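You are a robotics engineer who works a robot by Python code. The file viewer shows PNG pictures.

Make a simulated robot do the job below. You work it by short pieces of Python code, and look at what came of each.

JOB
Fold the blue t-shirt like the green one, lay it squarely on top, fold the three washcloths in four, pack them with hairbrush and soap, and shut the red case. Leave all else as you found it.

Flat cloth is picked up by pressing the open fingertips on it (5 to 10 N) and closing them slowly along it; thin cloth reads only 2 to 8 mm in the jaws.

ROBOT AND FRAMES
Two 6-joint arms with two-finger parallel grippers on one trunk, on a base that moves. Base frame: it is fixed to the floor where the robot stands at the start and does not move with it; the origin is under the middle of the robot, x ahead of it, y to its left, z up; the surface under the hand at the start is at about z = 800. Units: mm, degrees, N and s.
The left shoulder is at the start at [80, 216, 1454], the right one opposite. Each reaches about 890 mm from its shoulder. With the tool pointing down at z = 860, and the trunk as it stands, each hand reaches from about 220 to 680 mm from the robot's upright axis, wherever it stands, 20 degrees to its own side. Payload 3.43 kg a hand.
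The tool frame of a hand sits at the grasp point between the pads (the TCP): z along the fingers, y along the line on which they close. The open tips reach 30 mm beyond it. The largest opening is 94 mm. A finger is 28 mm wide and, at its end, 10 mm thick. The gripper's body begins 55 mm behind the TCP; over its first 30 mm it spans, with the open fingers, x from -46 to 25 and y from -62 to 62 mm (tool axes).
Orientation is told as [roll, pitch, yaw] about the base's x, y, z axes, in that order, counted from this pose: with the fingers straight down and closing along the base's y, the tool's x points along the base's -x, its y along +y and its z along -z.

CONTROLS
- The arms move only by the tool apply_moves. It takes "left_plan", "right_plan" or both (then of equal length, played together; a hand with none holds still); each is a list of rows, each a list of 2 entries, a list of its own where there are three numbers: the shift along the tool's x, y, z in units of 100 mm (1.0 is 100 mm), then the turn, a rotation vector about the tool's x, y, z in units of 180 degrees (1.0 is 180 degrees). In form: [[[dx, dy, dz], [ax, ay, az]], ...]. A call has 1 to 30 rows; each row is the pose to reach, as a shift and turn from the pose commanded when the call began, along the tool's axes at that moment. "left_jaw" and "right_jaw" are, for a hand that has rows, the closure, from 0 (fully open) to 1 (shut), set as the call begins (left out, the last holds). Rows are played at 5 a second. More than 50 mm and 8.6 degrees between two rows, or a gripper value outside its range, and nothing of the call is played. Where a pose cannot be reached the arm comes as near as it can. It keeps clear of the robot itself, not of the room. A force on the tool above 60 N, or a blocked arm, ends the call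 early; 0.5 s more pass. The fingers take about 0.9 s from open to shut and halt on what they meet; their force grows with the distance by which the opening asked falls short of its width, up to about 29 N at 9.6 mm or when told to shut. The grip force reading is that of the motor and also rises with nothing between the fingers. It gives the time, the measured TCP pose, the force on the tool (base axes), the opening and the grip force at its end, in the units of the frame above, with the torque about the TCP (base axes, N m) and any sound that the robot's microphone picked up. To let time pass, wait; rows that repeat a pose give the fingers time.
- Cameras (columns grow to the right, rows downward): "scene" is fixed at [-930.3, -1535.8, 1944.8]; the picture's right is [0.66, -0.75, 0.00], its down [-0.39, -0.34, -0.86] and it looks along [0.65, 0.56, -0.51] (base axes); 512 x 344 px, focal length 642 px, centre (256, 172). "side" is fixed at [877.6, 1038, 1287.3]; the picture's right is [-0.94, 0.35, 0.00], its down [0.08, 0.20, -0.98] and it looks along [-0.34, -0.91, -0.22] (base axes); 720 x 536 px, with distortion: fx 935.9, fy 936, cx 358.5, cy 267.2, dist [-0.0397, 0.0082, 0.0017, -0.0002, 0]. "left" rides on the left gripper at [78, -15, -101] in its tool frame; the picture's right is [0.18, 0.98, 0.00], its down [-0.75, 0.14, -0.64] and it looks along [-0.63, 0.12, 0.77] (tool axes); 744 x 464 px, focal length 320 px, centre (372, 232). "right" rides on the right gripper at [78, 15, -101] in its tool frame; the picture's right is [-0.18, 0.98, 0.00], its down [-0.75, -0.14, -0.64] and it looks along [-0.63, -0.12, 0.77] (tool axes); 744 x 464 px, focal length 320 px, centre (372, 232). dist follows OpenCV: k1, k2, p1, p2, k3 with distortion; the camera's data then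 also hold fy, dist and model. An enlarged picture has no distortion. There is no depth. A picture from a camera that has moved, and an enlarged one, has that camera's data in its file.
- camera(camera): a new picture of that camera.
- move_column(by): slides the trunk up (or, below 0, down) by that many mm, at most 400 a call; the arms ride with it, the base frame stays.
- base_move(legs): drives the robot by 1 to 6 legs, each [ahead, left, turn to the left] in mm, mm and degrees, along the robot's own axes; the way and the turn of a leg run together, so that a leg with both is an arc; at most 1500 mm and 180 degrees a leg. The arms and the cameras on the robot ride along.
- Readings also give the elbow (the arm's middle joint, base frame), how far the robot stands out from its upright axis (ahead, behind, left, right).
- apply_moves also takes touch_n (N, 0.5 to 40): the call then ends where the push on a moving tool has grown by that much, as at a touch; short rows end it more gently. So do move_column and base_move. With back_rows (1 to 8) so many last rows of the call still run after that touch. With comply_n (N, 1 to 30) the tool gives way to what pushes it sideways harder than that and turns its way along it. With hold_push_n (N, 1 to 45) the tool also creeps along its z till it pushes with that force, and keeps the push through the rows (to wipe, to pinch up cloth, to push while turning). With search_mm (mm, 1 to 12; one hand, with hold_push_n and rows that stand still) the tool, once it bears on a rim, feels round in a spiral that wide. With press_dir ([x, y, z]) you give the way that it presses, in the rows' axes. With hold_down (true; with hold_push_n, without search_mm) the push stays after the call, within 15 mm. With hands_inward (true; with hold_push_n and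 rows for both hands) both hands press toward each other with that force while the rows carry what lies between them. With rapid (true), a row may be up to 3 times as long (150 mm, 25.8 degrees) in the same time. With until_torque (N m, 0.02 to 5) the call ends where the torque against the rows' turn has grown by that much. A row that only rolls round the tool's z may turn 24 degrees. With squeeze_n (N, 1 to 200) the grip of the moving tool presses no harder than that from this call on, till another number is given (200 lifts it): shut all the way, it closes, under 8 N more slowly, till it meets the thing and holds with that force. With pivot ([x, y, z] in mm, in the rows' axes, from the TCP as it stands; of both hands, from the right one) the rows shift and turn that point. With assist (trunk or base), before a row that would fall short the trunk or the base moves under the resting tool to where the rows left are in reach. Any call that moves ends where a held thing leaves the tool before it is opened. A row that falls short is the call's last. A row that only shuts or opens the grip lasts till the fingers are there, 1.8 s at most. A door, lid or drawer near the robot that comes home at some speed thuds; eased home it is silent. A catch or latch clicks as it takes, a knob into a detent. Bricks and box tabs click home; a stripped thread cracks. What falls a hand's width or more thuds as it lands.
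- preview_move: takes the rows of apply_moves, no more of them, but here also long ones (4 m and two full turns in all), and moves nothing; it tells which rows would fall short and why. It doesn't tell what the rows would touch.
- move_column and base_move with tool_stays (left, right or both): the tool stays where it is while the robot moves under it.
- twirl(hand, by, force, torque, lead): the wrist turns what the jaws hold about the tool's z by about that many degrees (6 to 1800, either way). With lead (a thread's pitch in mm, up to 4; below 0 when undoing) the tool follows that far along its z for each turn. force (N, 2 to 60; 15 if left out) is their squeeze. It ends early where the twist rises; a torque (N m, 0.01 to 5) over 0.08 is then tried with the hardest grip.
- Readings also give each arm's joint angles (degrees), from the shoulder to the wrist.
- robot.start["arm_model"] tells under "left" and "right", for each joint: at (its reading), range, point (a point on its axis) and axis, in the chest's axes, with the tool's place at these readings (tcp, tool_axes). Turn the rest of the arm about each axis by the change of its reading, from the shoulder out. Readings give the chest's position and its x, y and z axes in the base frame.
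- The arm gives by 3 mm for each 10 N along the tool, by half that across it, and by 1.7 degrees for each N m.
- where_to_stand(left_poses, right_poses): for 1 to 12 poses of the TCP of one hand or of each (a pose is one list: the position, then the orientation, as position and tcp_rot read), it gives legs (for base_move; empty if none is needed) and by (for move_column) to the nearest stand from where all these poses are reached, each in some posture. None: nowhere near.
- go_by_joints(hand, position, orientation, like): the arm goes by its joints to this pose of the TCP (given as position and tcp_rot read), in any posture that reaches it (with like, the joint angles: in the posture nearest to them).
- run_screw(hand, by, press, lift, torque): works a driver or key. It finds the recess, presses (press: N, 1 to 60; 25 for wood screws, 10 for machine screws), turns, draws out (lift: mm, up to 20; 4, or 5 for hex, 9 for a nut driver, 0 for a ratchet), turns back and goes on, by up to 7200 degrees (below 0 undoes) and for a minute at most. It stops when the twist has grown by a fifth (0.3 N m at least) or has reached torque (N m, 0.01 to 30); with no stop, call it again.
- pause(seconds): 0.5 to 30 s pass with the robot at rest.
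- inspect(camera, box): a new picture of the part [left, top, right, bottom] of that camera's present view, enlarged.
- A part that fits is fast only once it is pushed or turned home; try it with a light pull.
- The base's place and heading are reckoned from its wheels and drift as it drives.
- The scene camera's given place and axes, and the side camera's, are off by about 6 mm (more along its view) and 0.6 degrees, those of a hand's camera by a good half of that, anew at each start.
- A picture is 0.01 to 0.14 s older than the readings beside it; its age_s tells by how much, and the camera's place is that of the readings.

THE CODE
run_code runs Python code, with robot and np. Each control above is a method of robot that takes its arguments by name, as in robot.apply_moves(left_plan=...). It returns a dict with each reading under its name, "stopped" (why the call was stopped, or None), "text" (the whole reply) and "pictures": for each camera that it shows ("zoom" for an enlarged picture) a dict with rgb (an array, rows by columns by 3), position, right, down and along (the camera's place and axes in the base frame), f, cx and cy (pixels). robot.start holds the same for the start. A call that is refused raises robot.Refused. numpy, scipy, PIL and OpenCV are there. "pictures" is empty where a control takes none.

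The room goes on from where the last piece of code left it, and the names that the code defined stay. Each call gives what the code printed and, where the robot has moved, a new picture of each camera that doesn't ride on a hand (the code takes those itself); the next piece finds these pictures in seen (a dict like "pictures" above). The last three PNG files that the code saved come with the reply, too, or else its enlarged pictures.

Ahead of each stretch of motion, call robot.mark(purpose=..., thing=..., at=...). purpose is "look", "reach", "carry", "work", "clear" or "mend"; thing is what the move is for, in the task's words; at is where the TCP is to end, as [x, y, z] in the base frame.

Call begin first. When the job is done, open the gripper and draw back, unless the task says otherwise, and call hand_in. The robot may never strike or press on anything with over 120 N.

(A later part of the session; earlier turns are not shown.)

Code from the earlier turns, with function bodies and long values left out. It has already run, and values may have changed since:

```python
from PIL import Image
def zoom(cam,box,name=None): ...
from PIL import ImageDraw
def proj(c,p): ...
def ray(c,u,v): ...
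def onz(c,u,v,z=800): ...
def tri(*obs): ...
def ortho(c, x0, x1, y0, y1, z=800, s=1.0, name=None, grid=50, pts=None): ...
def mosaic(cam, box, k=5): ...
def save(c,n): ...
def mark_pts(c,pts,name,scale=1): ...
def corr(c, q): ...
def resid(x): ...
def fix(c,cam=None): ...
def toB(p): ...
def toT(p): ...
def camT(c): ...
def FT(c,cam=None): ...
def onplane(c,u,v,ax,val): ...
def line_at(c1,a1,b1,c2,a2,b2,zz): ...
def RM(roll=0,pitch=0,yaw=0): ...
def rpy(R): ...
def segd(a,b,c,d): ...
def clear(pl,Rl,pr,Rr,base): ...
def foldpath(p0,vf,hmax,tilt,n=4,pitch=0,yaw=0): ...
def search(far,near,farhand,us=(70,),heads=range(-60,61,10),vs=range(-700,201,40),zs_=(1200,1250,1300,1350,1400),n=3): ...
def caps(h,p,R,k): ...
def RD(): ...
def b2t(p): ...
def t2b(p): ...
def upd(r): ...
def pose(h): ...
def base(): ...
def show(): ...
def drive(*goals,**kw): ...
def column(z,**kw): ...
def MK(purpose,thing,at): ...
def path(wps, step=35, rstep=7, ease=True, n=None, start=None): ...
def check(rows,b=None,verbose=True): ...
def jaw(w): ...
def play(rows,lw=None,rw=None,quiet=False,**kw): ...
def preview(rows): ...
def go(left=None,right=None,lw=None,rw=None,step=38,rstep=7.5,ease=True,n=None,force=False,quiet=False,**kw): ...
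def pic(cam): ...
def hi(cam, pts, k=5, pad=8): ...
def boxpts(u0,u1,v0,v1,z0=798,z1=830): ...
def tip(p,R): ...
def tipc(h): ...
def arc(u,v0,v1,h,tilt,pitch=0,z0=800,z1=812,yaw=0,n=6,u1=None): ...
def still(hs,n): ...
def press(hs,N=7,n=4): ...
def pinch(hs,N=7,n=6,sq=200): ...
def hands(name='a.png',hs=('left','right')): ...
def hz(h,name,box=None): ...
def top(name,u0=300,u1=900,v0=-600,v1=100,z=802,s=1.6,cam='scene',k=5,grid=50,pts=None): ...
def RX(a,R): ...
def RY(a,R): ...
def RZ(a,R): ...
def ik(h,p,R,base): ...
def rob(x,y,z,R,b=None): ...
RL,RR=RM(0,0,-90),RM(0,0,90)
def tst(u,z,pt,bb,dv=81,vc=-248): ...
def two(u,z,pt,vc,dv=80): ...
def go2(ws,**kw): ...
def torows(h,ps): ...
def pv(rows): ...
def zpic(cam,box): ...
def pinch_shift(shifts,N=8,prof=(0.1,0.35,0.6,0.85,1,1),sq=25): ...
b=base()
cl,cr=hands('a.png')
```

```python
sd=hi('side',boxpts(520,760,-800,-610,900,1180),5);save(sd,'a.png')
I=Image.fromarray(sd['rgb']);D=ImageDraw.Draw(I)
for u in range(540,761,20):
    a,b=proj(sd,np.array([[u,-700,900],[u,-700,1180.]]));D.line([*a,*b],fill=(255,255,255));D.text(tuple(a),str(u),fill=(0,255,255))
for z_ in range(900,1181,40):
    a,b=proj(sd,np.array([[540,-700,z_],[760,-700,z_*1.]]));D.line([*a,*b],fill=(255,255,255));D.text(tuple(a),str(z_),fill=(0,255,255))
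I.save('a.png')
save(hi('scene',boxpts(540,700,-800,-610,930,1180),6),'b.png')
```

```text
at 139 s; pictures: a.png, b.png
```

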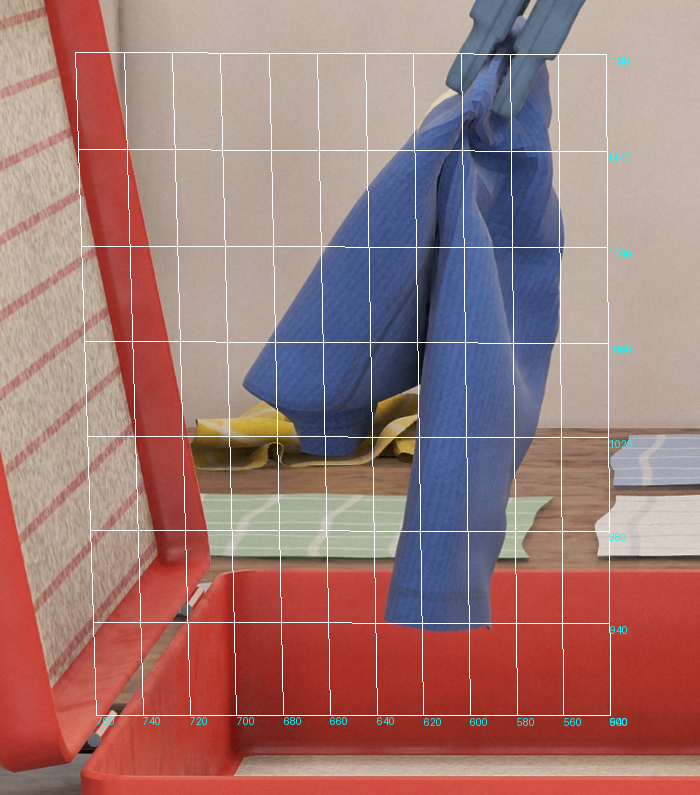

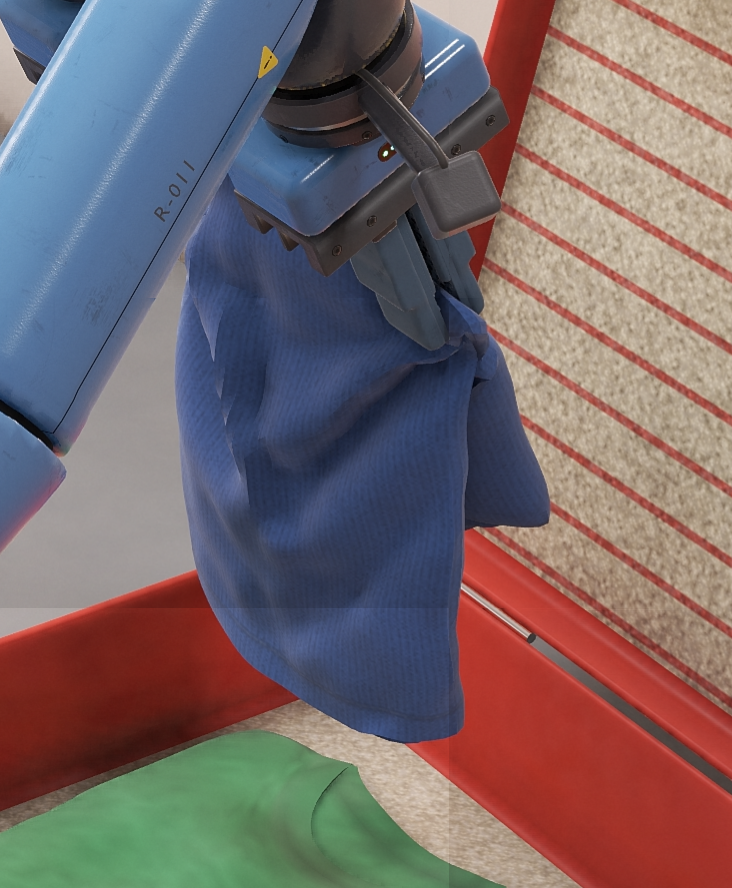

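```python
vc=-707.5
rows=path({h:[w[i] for w in [two(655,1100,-24,vc,72),two(668,1045,-24,vc,72),two(640,985,-28,vc,72),two(585,920,-30,vc,72)]] for i,h in enumerate(('left','right'))},step=22)
check(rows)
if pv(rows):
    play(rows)
    cl,cr=hands('a.png')
    save(hi('scene',boxpts(440,740,-820,-600,810,950),6),'b.png')
    ortho(cl,400,760,-850,-560,830,2.2,'c.png',50)
```

```text
rows 15 clear 54 reach 608 elbow z 1167 bad [] 
every row is in reach
t 142.5 stopped None base [ -36.9 -705.     0.1 1505.1]
  left [ 569.9 -637.4  946. ] [ 29.8   0.1 -90.1] F [-0.1 -2.  -1. ] w 8.5 g 19.8
  right [ 570.6 -780.9  945.7] [-29.9  -0.1  90.1] F [0.4 3.  1.4] w 8.1 g 22.8
at 143 s; pictures: scene, side, a.png, b.png, c.png
```

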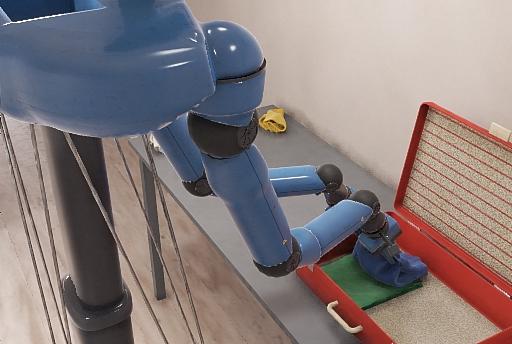

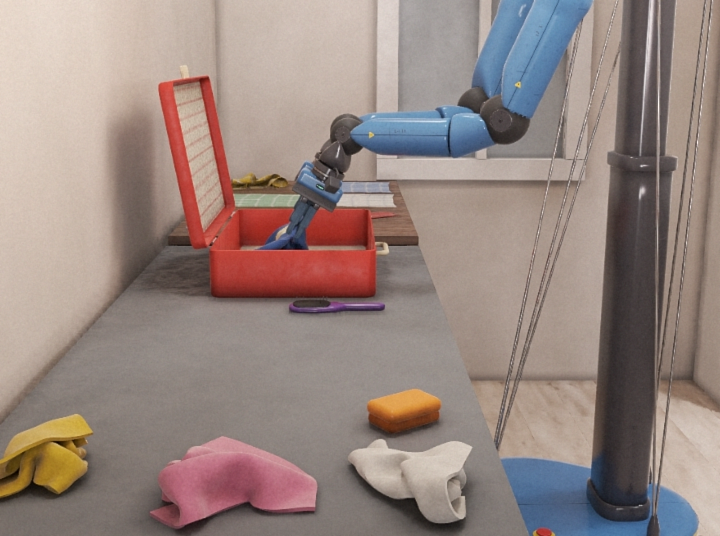

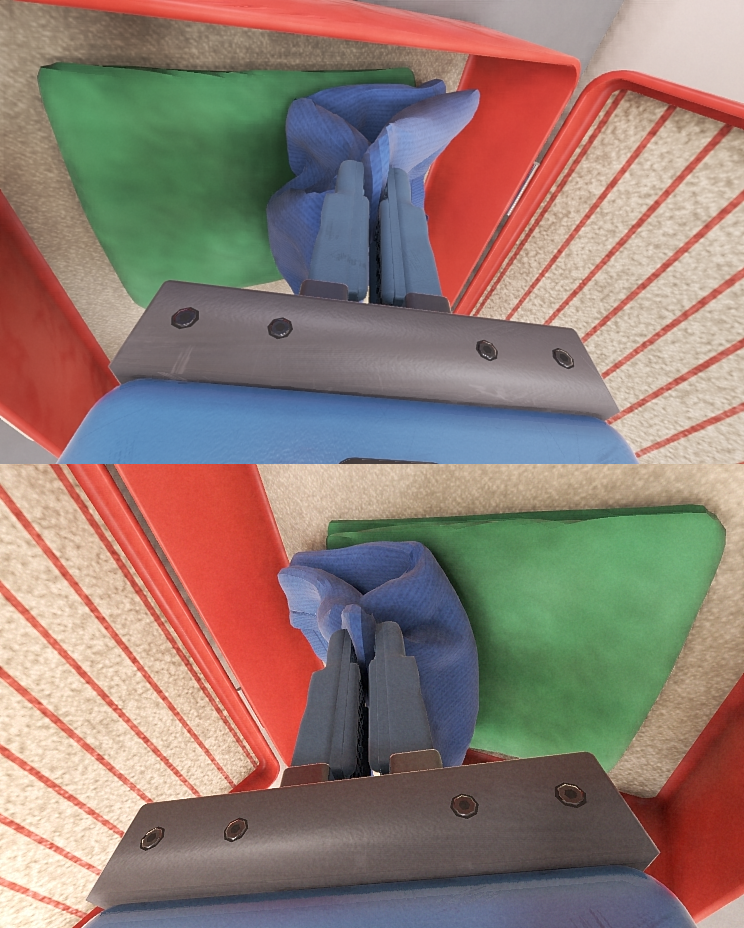

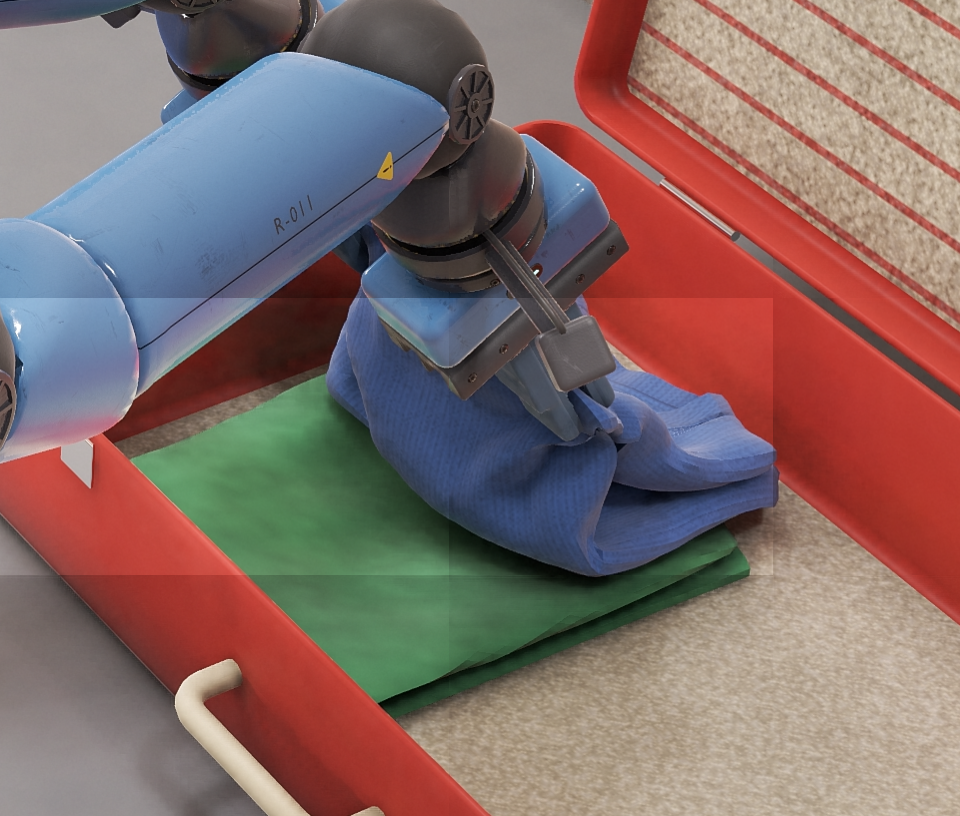

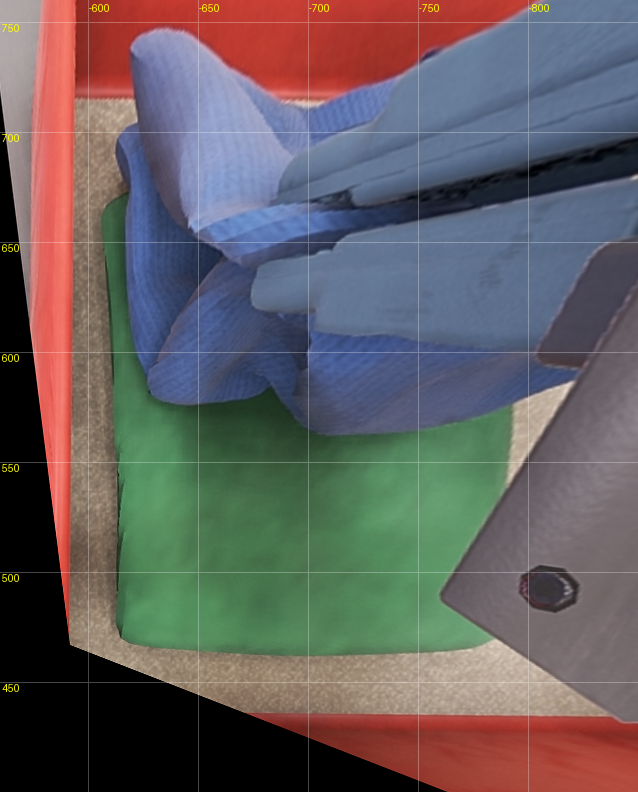

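```python
go2([two(532,876,-26,vc,72),two(490,850,-16,vc,72)],step=20)
cl,cr=hands('a.png')
save(hi('scene',boxpts(440,740,-820,-600,810,900),6),'b.png')
ortho(cl,400,760,-850,-560,830,2.2,'c.png',50)
```

```text
rows 7 clear 54 reach 593 elbow z 1154 bad [] 
t 144.6 stopped None base [ -36.9 -705.     0.1 1505.1]
  left [ 481.8 -636.4  878.4] [ 16.4   0.1 -89.8] F [ 1.5 -1.8 -0.5] w 8.5 g 20.2
  right [ 481.9 -779.4  879.1] [-16.    0.1  90.1] F [-0.5  1.9 -0.4] w 8.1 g 22.5
at 148 s; pictures: scene, side, a.png, b.png, c.png
```

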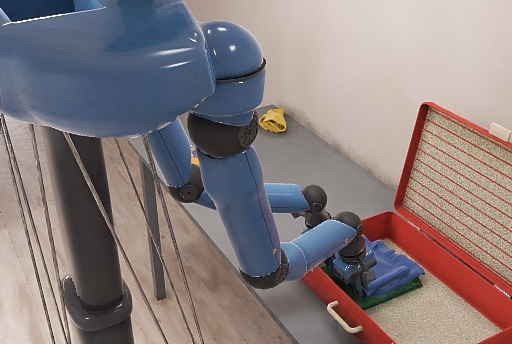

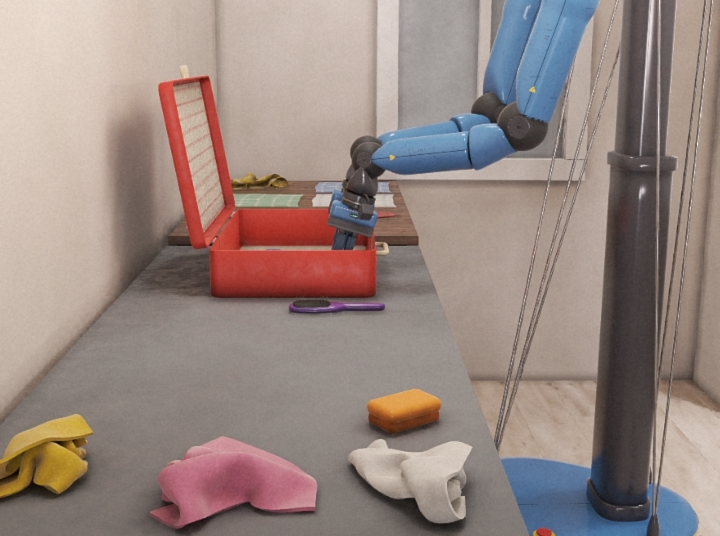

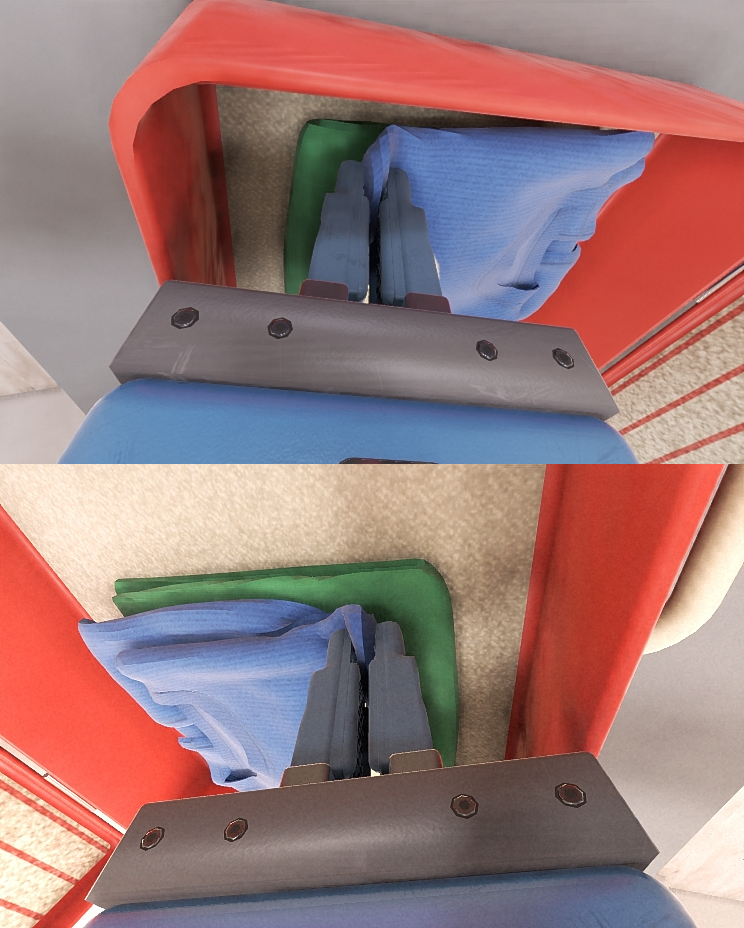

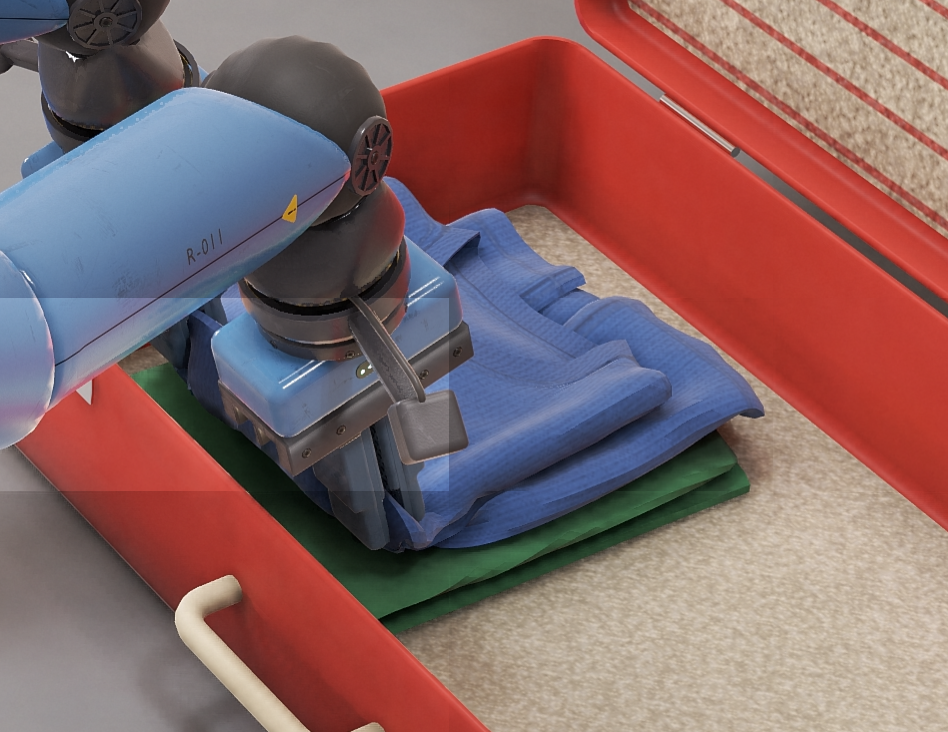

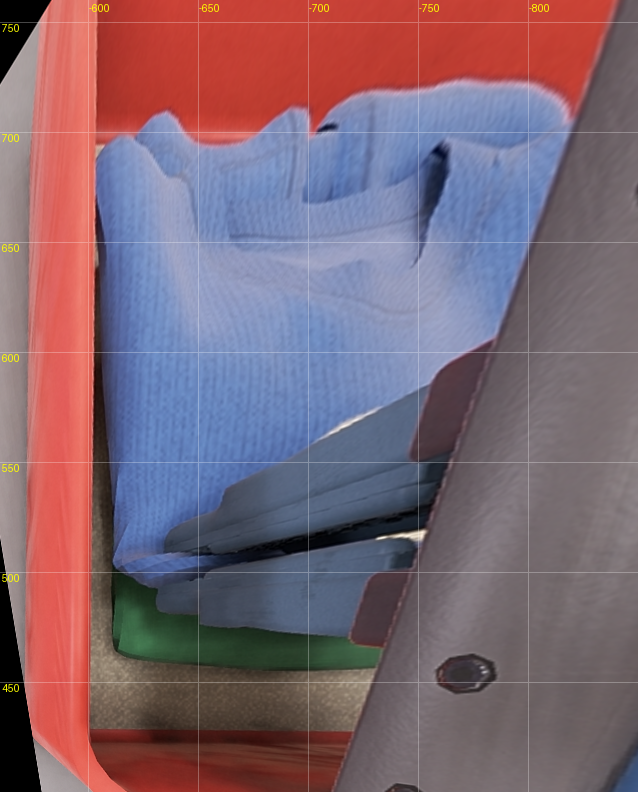

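```python
go2([two(487,840,-14,vc,72)],step=10,quiet=True)
MK('clear','blue t-shirt',[470,-636,980])
go2([two(486,841,-14,vc,72),two(474,850,-14,vc,72),two(468,880,-14,vc,74),two(480,985,-20,vc,85)],lw=32,rw=32,step=16)
cl,cr=hands('a.png')
sc=hi('scene',boxpts(440,740,-820,-600,810,900),6);save(sc,'b.png')
a=ortho(cl,400,760,-850,-560,835,2.0,'t1.png',50);b_=ortho(cr,400,760,-850,-560,835,2.0,'t2.png',50)
def side_by(n,*fs): Image.fromarray(np.hstack([np.array(Image.open(f)) for f in fs])).save(n)
side_by('c.png','t1.png','t2.png');save(sc,'b.png');hands('a.png');
```

```text
rows 11 clear 54 reach 596 elbow z 1146 bad [] 
t 154.2 stopped None base [ -36.9 -705.     0.1 1505.1]
  left [ 470.3 -622.5 1012.4] [ 19.3   0.2 -90.1] F [-0.3 -0.6 -1.8] w 31.6 g 0.0
  right [ 470.  -792.3 1012.3] [-19.7   0.   90.3] F [ 0.1 -0.1  0.1] w 32.1 g 0.2
at 154 s; pictures: scene, side, c.png, b.png, a.png
```

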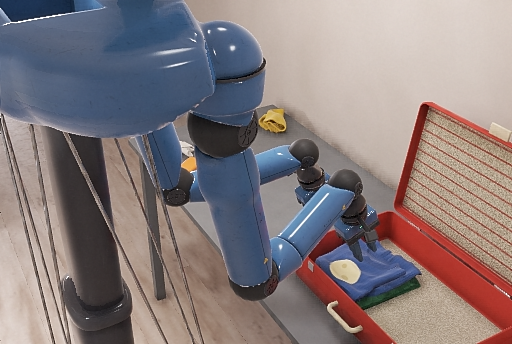

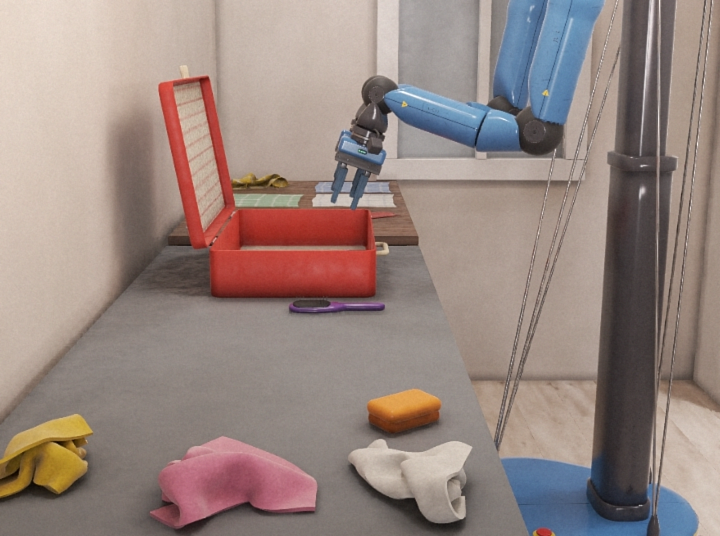

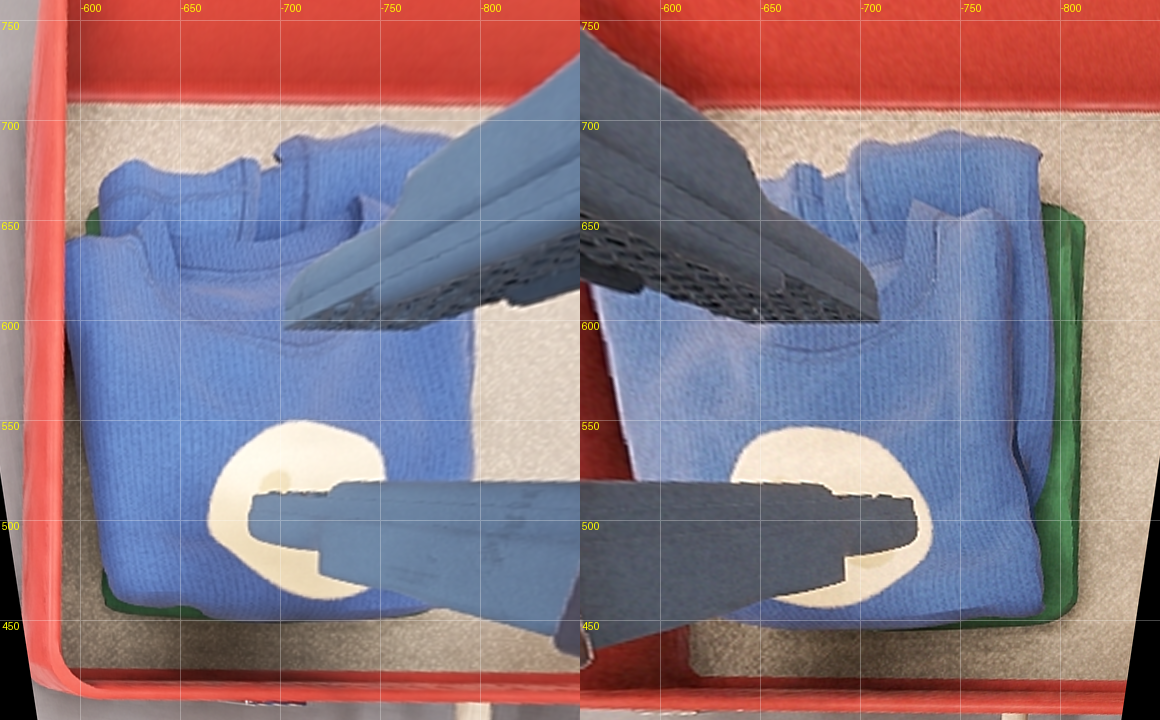

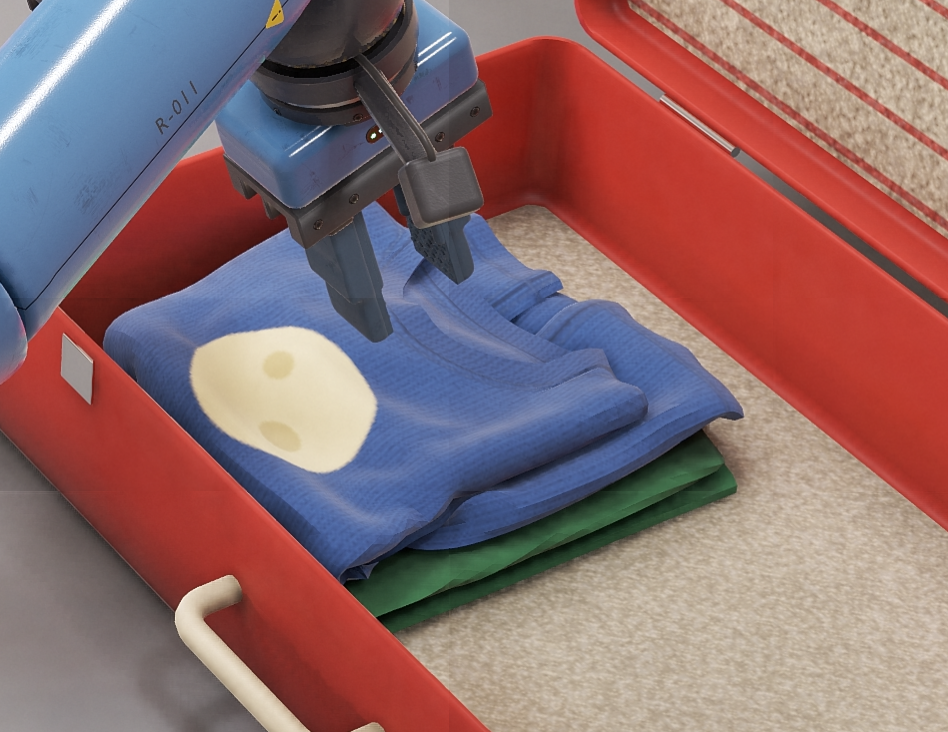

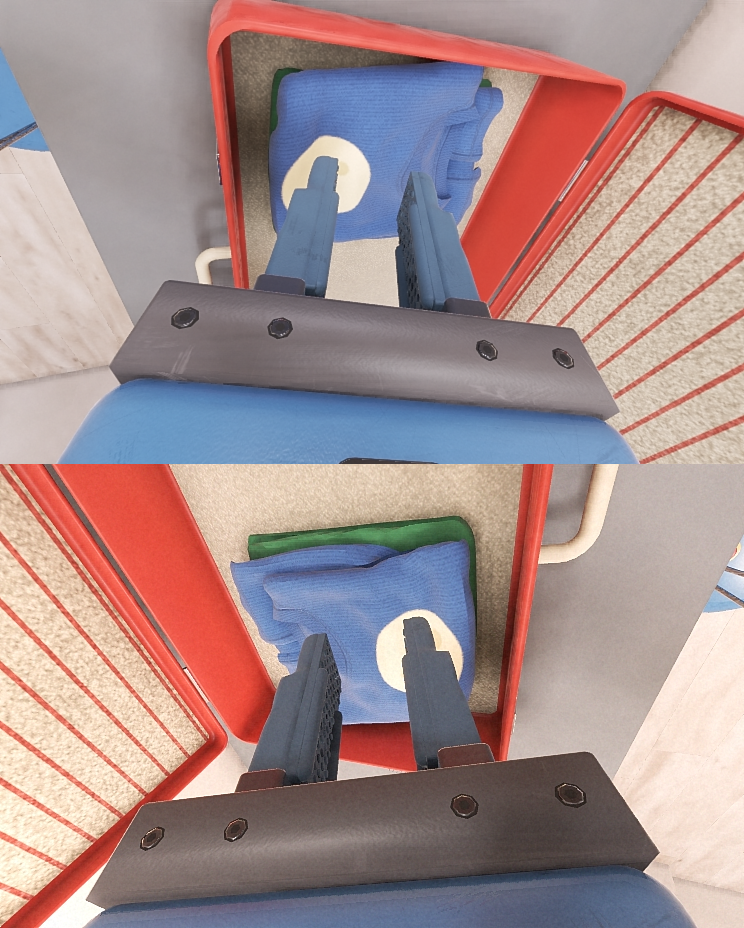

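```python
zl=zpic('left',[250,45,550,232]);zr=zpic('right',[200,55,500,242])
Image.fromarray(np.vstack([zl['rgb'],zr['rgb']])).resize((1116,1392),Image.BICUBIC).save('a.png')
```

```text
at 154 s; pictures: a.png
```

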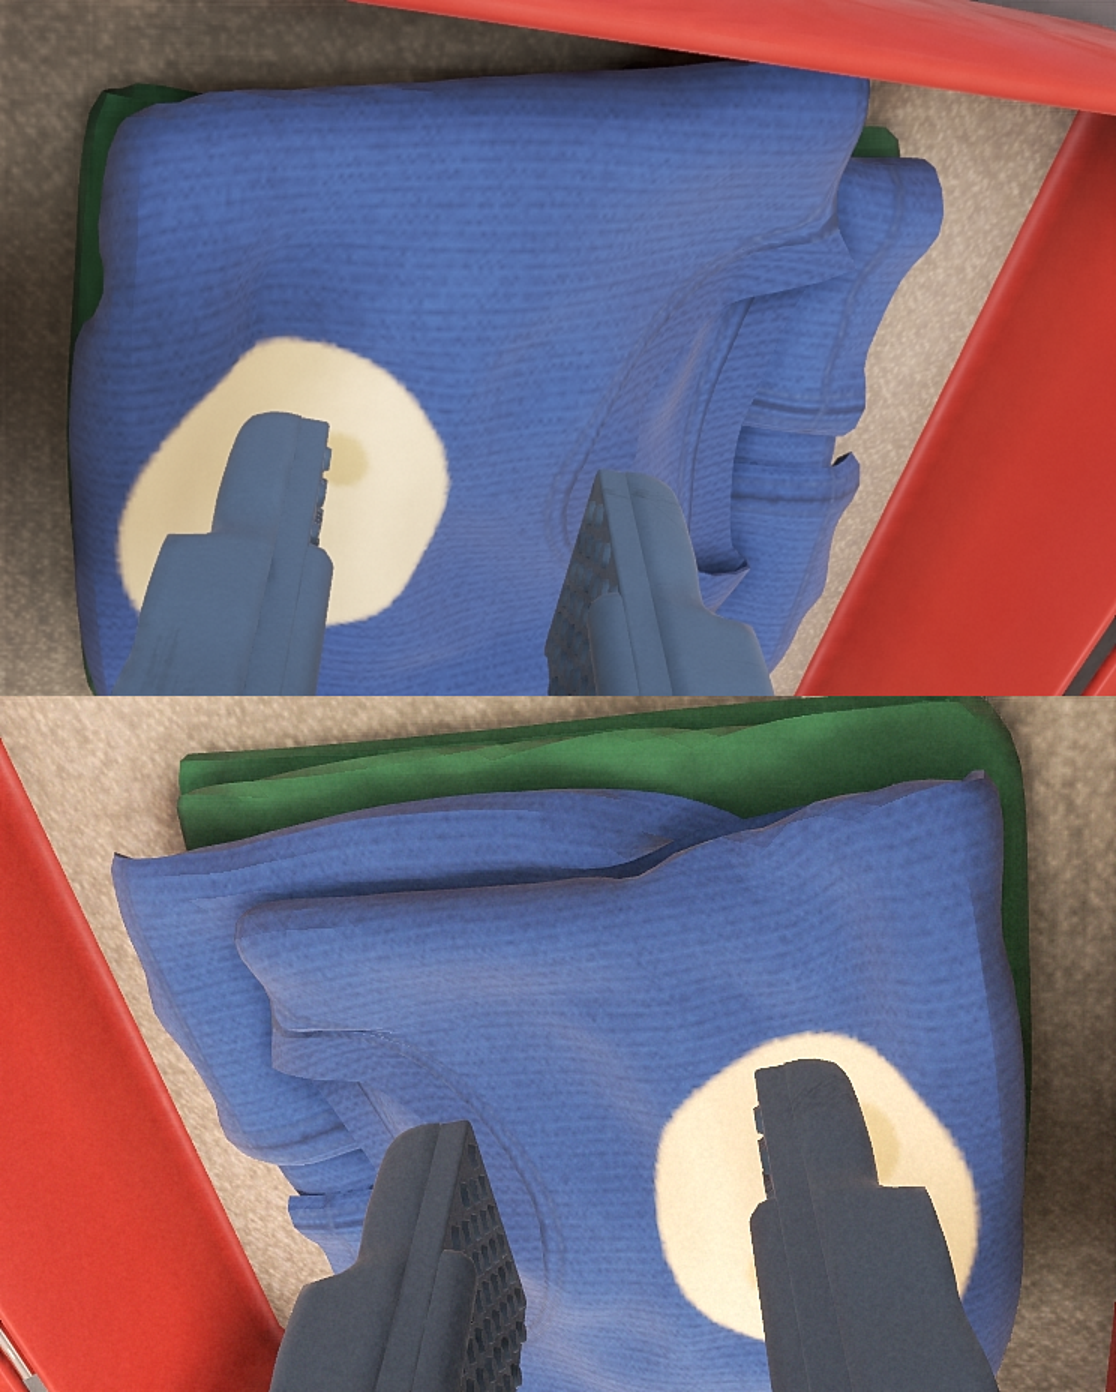

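```python
l_=lambda x,y:(zl,x/1.5,y/1.5);r_=lambda x,y:(zr,x/1.5,(y-696)/1.5)
print('right collar tip',tri(l_(749,568),r_(273,1070)),tri(l_(749,568),r_(273,1070),(sc,603,350)))
print('hem flap corner',tri(l_(853,453),r_(290,1197)))
print('hem right',tri(r_(115,854),(sc,744,416)))
print('right shoulder',tri(r_(238,925),(sc,646,405)))
print('left shoulder',tri(l_(868,85),(sc,378,204)))
print('left collar tip',tri(l_(850,275),(sc,415,252)))
print('fold right',tri(r_(985,772),(sc,345,578)))
print('green right',tri(r_(180,760),(sc,737,492)),tri(r_(179,798),(sc,725,462)))
print('dot',tri(l_(342,460),(sc,279,364)),tri(l_(342,460),r_(868,1140)))
```

```text
right collar tip (array([ 652.8, -731.2,  844.9]), [0.7, 0.7]) (array([ 653.1, -731.5,  844.1]), [1.1, 0.7, 0.8])
hem flap corner (array([ 667.5, -687.5,  847.7]), [3.3, 3.3])
hem right (array([ 686.5, -790.1,  832.5]), [0.2, 0.2])
right shoulder (array([ 641.9, -774.2,  846.3]), [0.5, 0.5])
left shoulder (array([ 631.7, -591.7,  844.3]), [0.0, 0.0])
left collar tip (array([ 629.9, -632. ,  851.2]), [9.4, 9.4])
fold right (array([ 455.6, -796.8,  845.1]), [2.3, 2.3])
green right (array([ 673.6, -805.6,  806.3]), [1.0, 1.0]) (array([ 669.1, -799.2,  819.6]), [0.4, 0.4])
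dot (array([ 508. , -682.2,  859.4]), [1.5, 1.5]) (array([ 502. , -698.9,  830.1]), [16.7, 16.7])
at 154 s; pictures: none, as the robot has not moved
```

```python
MK('reach','blue t-shirt',[604,-622,863])
go(left=[tip([580,-622,915],RY(-6,RL)),tip([604,-622,868],RL)],right=[tip([588,-762,915],RY(-6,RR)),tip([613,-756,868],RR)],lw=30,rw=30,step=30)
go(left=[tip([604,-622,832],RL)],right=[tip([613,-756,832],RR)],step=9,touch_n=6)
cl,cr=hands('a.png')
sc=hi('scene',boxpts(440,740,-820,-600,810,900),6);save(sc,'b.png')
```

```text
rows 8 clear 48 reach 717 elbow z 1151 bad [(6, 'left', 'far 3', None), (6, 'right', 'far 16', None)] [(7, 'right', 'far 33', None)]
Traceback (most recent call last):
  File "code67", line 3, in <module>
    go(left=[tip([580,-622,915],RY(-6,RL)),tip([604,-622,868],RL)],right=[tip([588,-762,915],RY(-6,RR)),tip([613,-756,868],RR)],lw=30,rw=30,step=30)
    ~~^^^^^^^^^^^^^^^^^^^^^^^^^^^^^^^^^^^^^^^^^^^^^^^^^^^^^^^^^^^^^^^^^^^^^^^^^^^^^^^^^^^^^^^^^^^^^^^^^^^^^^^^^^^^^^^^^^^^^^^^^^^^^^^^^^^^^^^^^^^^^^
  File "code15", line 84, in go
    if (bad or mc<0) and not force: raise RuntimeError('path not ok %s %s'%(mc,bad[:3]))
                                    ^^^^^^^^^^^^^^^^^^^^^^^^^^^^^^^^^^^^^^^^^^^^^^^^^^^^
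RuntimeError: path not ok 48.41393157810248 [(6, 'left', 'far 3', None), (6, 'right', 'far 16', None), (7, 'left', 'far 19', None)]
at 154 s; pictures: none, as the robot has not moved
```

```python
b=base();drive((b[0]+85,b[1]+10,0.1));column(1430)
go(left=[tip([604,-622,868],RL)],right=[tip([613,-756,868],RR)],lw=30,rw=30,step=30)
go(left=[tip([604,-622,832],RL)],right=[tip([613,-756,832],RR)],step=9,touch_n=6)
cl,cr=hands('a.png')
sc=hi('scene',boxpts(440,740,-820,-600,810,900),6);save(sc,'b.png')
```

```text
t 155.8 stopped None base [  41.6 -695.5    0.3 1505.1]
  left [ 550.8 -613.  1013.5] [ 19.8   0.3 -90.1] F [-0.1 -1.2 -1.2] w 31.6 g 0.0
  right [ 551.1 -782.5 1013.5] [-19.8  -0.1  90.3] F [-0.8  0.9 -0.1] w 32.1 g 0.0
t 157.3 stopped None base [  41.7 -695.4    0.3 1429.6]
  left [ 553.5 -612.4  938. ] [ 19.7   0.3 -90.1] F [ 0.4 -0.1 -0.6] w 31.6 g 0.1
  right [ 553.1 -782.3  937.8] [-19.7  -0.1  90.3] F [0.9 0.3 0.1] w 32.1 g 0.1
rows 4 clear 44 reach 609 elbow z 1077 bad [] 
t 158.6 stopped None base [  41.7 -695.4    0.3 1429.6]
  left [ 603.2 -622.1  896.7] [  0.1   0.2 -90.2] F [ 1.   1.1 -1.2] w 31.6 g 0.0
  right [ 612.7 -756.1  897.7] [ 0.   0.1 89.9] F [-1.1  0.6 -1.1] w 29.1 g 0.0
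rows 5 clear 43 reach 629 elbow z 1116 bad [] 
t 160.8 stopped stopped in row 5 (right hand): the force on the tool changed by as much as was asked; the commanded pose now lies on the row's line, as far along as the tool got base [  41.6 -695.3    0.3 1429.6]
  left [ 603.9 -621.5  865.8] [ -0.1  -0.3 -89.6] F [1.2 1.1 3. ] w 29.5 g 0.1
  right [ 613.3 -755.4  865.6] [-0.2  0.  89.9] F [0.3 1.4 2.8] w 28.9 g 0.1
  ! stopped in row 5 (right hand): the force on the tool changed by as much as was asked; the commanded pose now lies on the row's line, as far along as the tool got
at 161 s; pictures: scene, side, a.png, b.png
```

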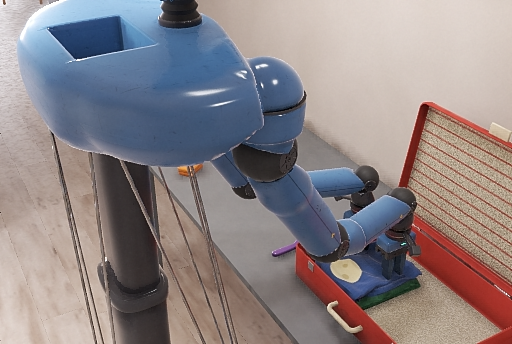

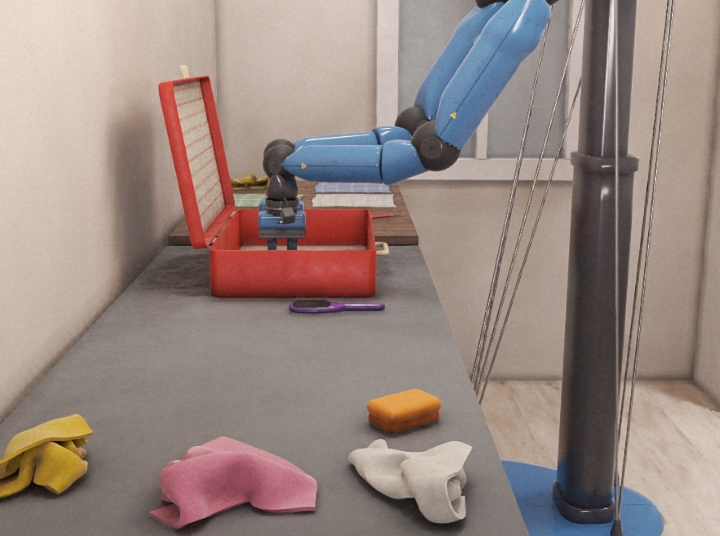

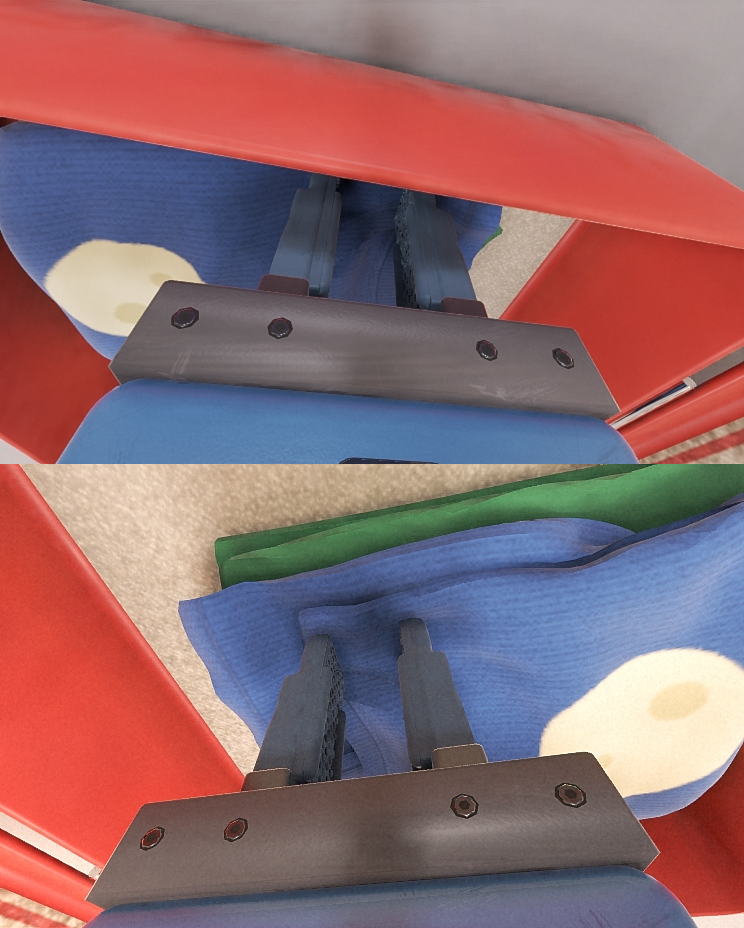

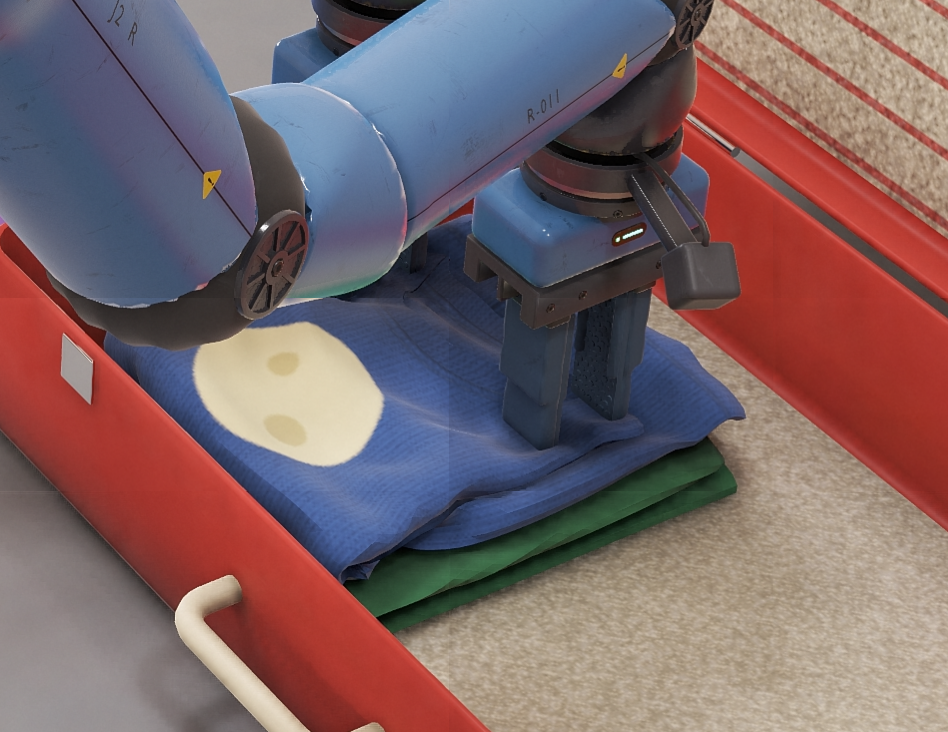

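```python
MK('work','blue t-shirt',[640,-637,875])
play(still(['left','right'],2),lw=0,rw=0,squeeze_n=25)
go(left=[tip([606,-624,858],RL)],right=[tip([615,-758,858],RR)],step=10)
cl,cr=hands('a.png')
sc=hi('scene',boxpts(440,740,-820,-600,810,900),6);save(sc,'b.png')
```

```text
t 162.6 stopped None base [  41.6 -695.3    0.3 1429.6]
  left [ 604.5 -622.5  866.6] [ -0.2  -0.2 -89.6] F [1.4 0.4 2.5] w 4.3 g 28.8
  right [ 612.7 -755.3  866. ] [-0.1  0.  89.9] F [-0.1  1.   1.3] w 3.0 g 28.5
rows 4 clear 44 reach 625 elbow z 1118 bad [] 
t 163.9 stopped None base [  41.7 -695.4    0.3 1429.6]
  left [ 605.7 -624.1  886.5] [ -0.3  -0.1 -90.1] F [ 0.3 -0.8 -1.4] w 4.3 g 29.4
  right [ 615.5 -758.7  887. ] [-0.1  0.  89.9] F [ 0.1  0.6 -2.4] w 2.9 g 29.2
at 164 s; pictures: scene, side, a.png, b.png
```

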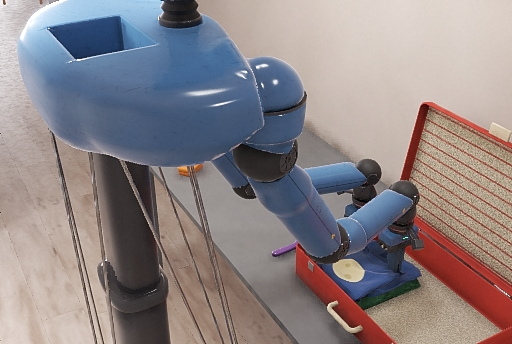

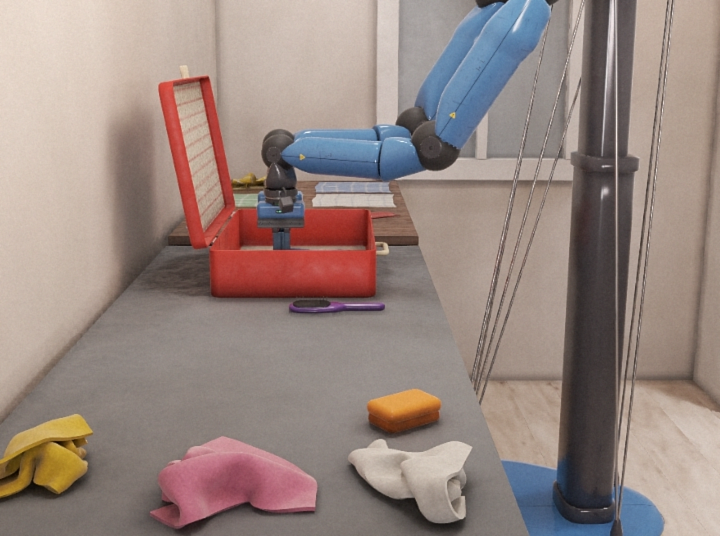

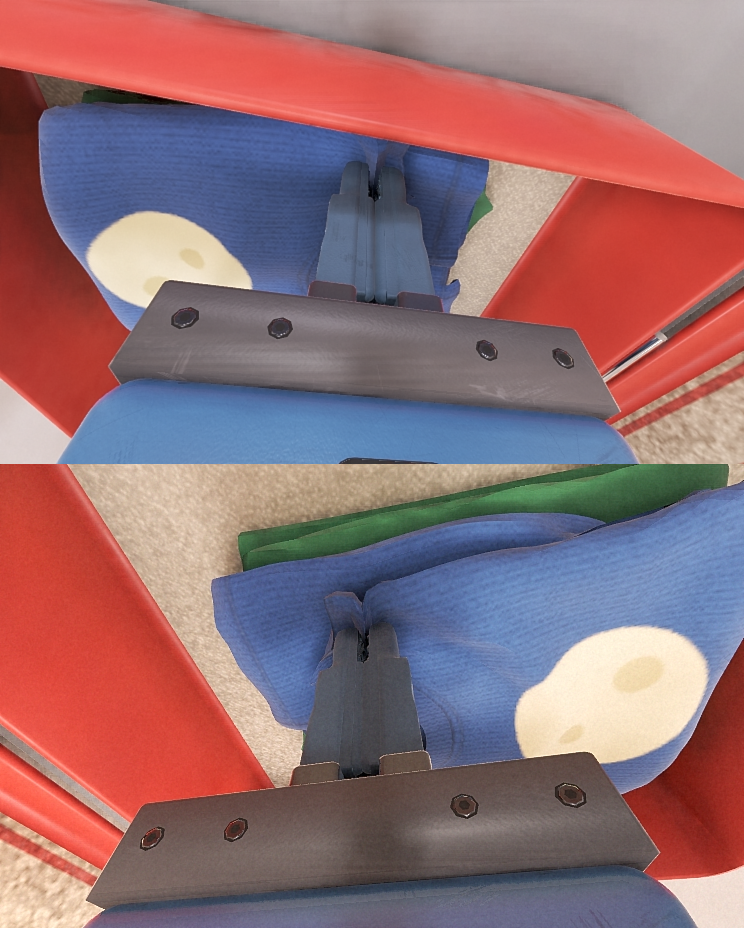

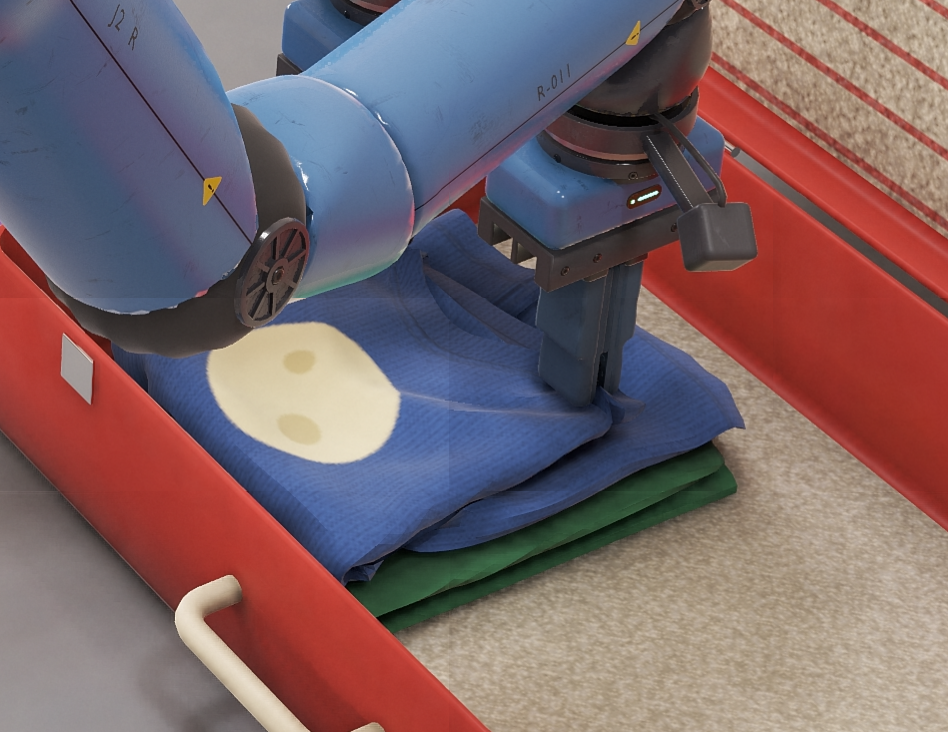

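```python
go(left=[tip([622,-633,862],RL),tip([636,-638,848],RL)],right=[tip([630,-768,862],RR),tip([642,-773,848],RR)],step=9)
cl,cr=hands('a.png')
sc=hi('scene',boxpts(440,740,-820,-600,810,900),6);save(sc,'b.png')
```

```text
rows 6 clear 45 reach 641 elbow z 1121 bad [] 
t 165.7 stopped None base [  41.6 -695.3    0.3 1429.6]
  left [ 635.5 -637.6  879. ] [  0.3   0.  -90.1] F [ 0.1 -0.6 -0.5] w 4.3 g 28.6
  right [ 642.1 -772.7  878.3] [-0.1  0.  90.4] F [-0.1  0.9  0.3] w 2.9 g 28.6
at 169 s; pictures: scene, side, a.png, b.png
```

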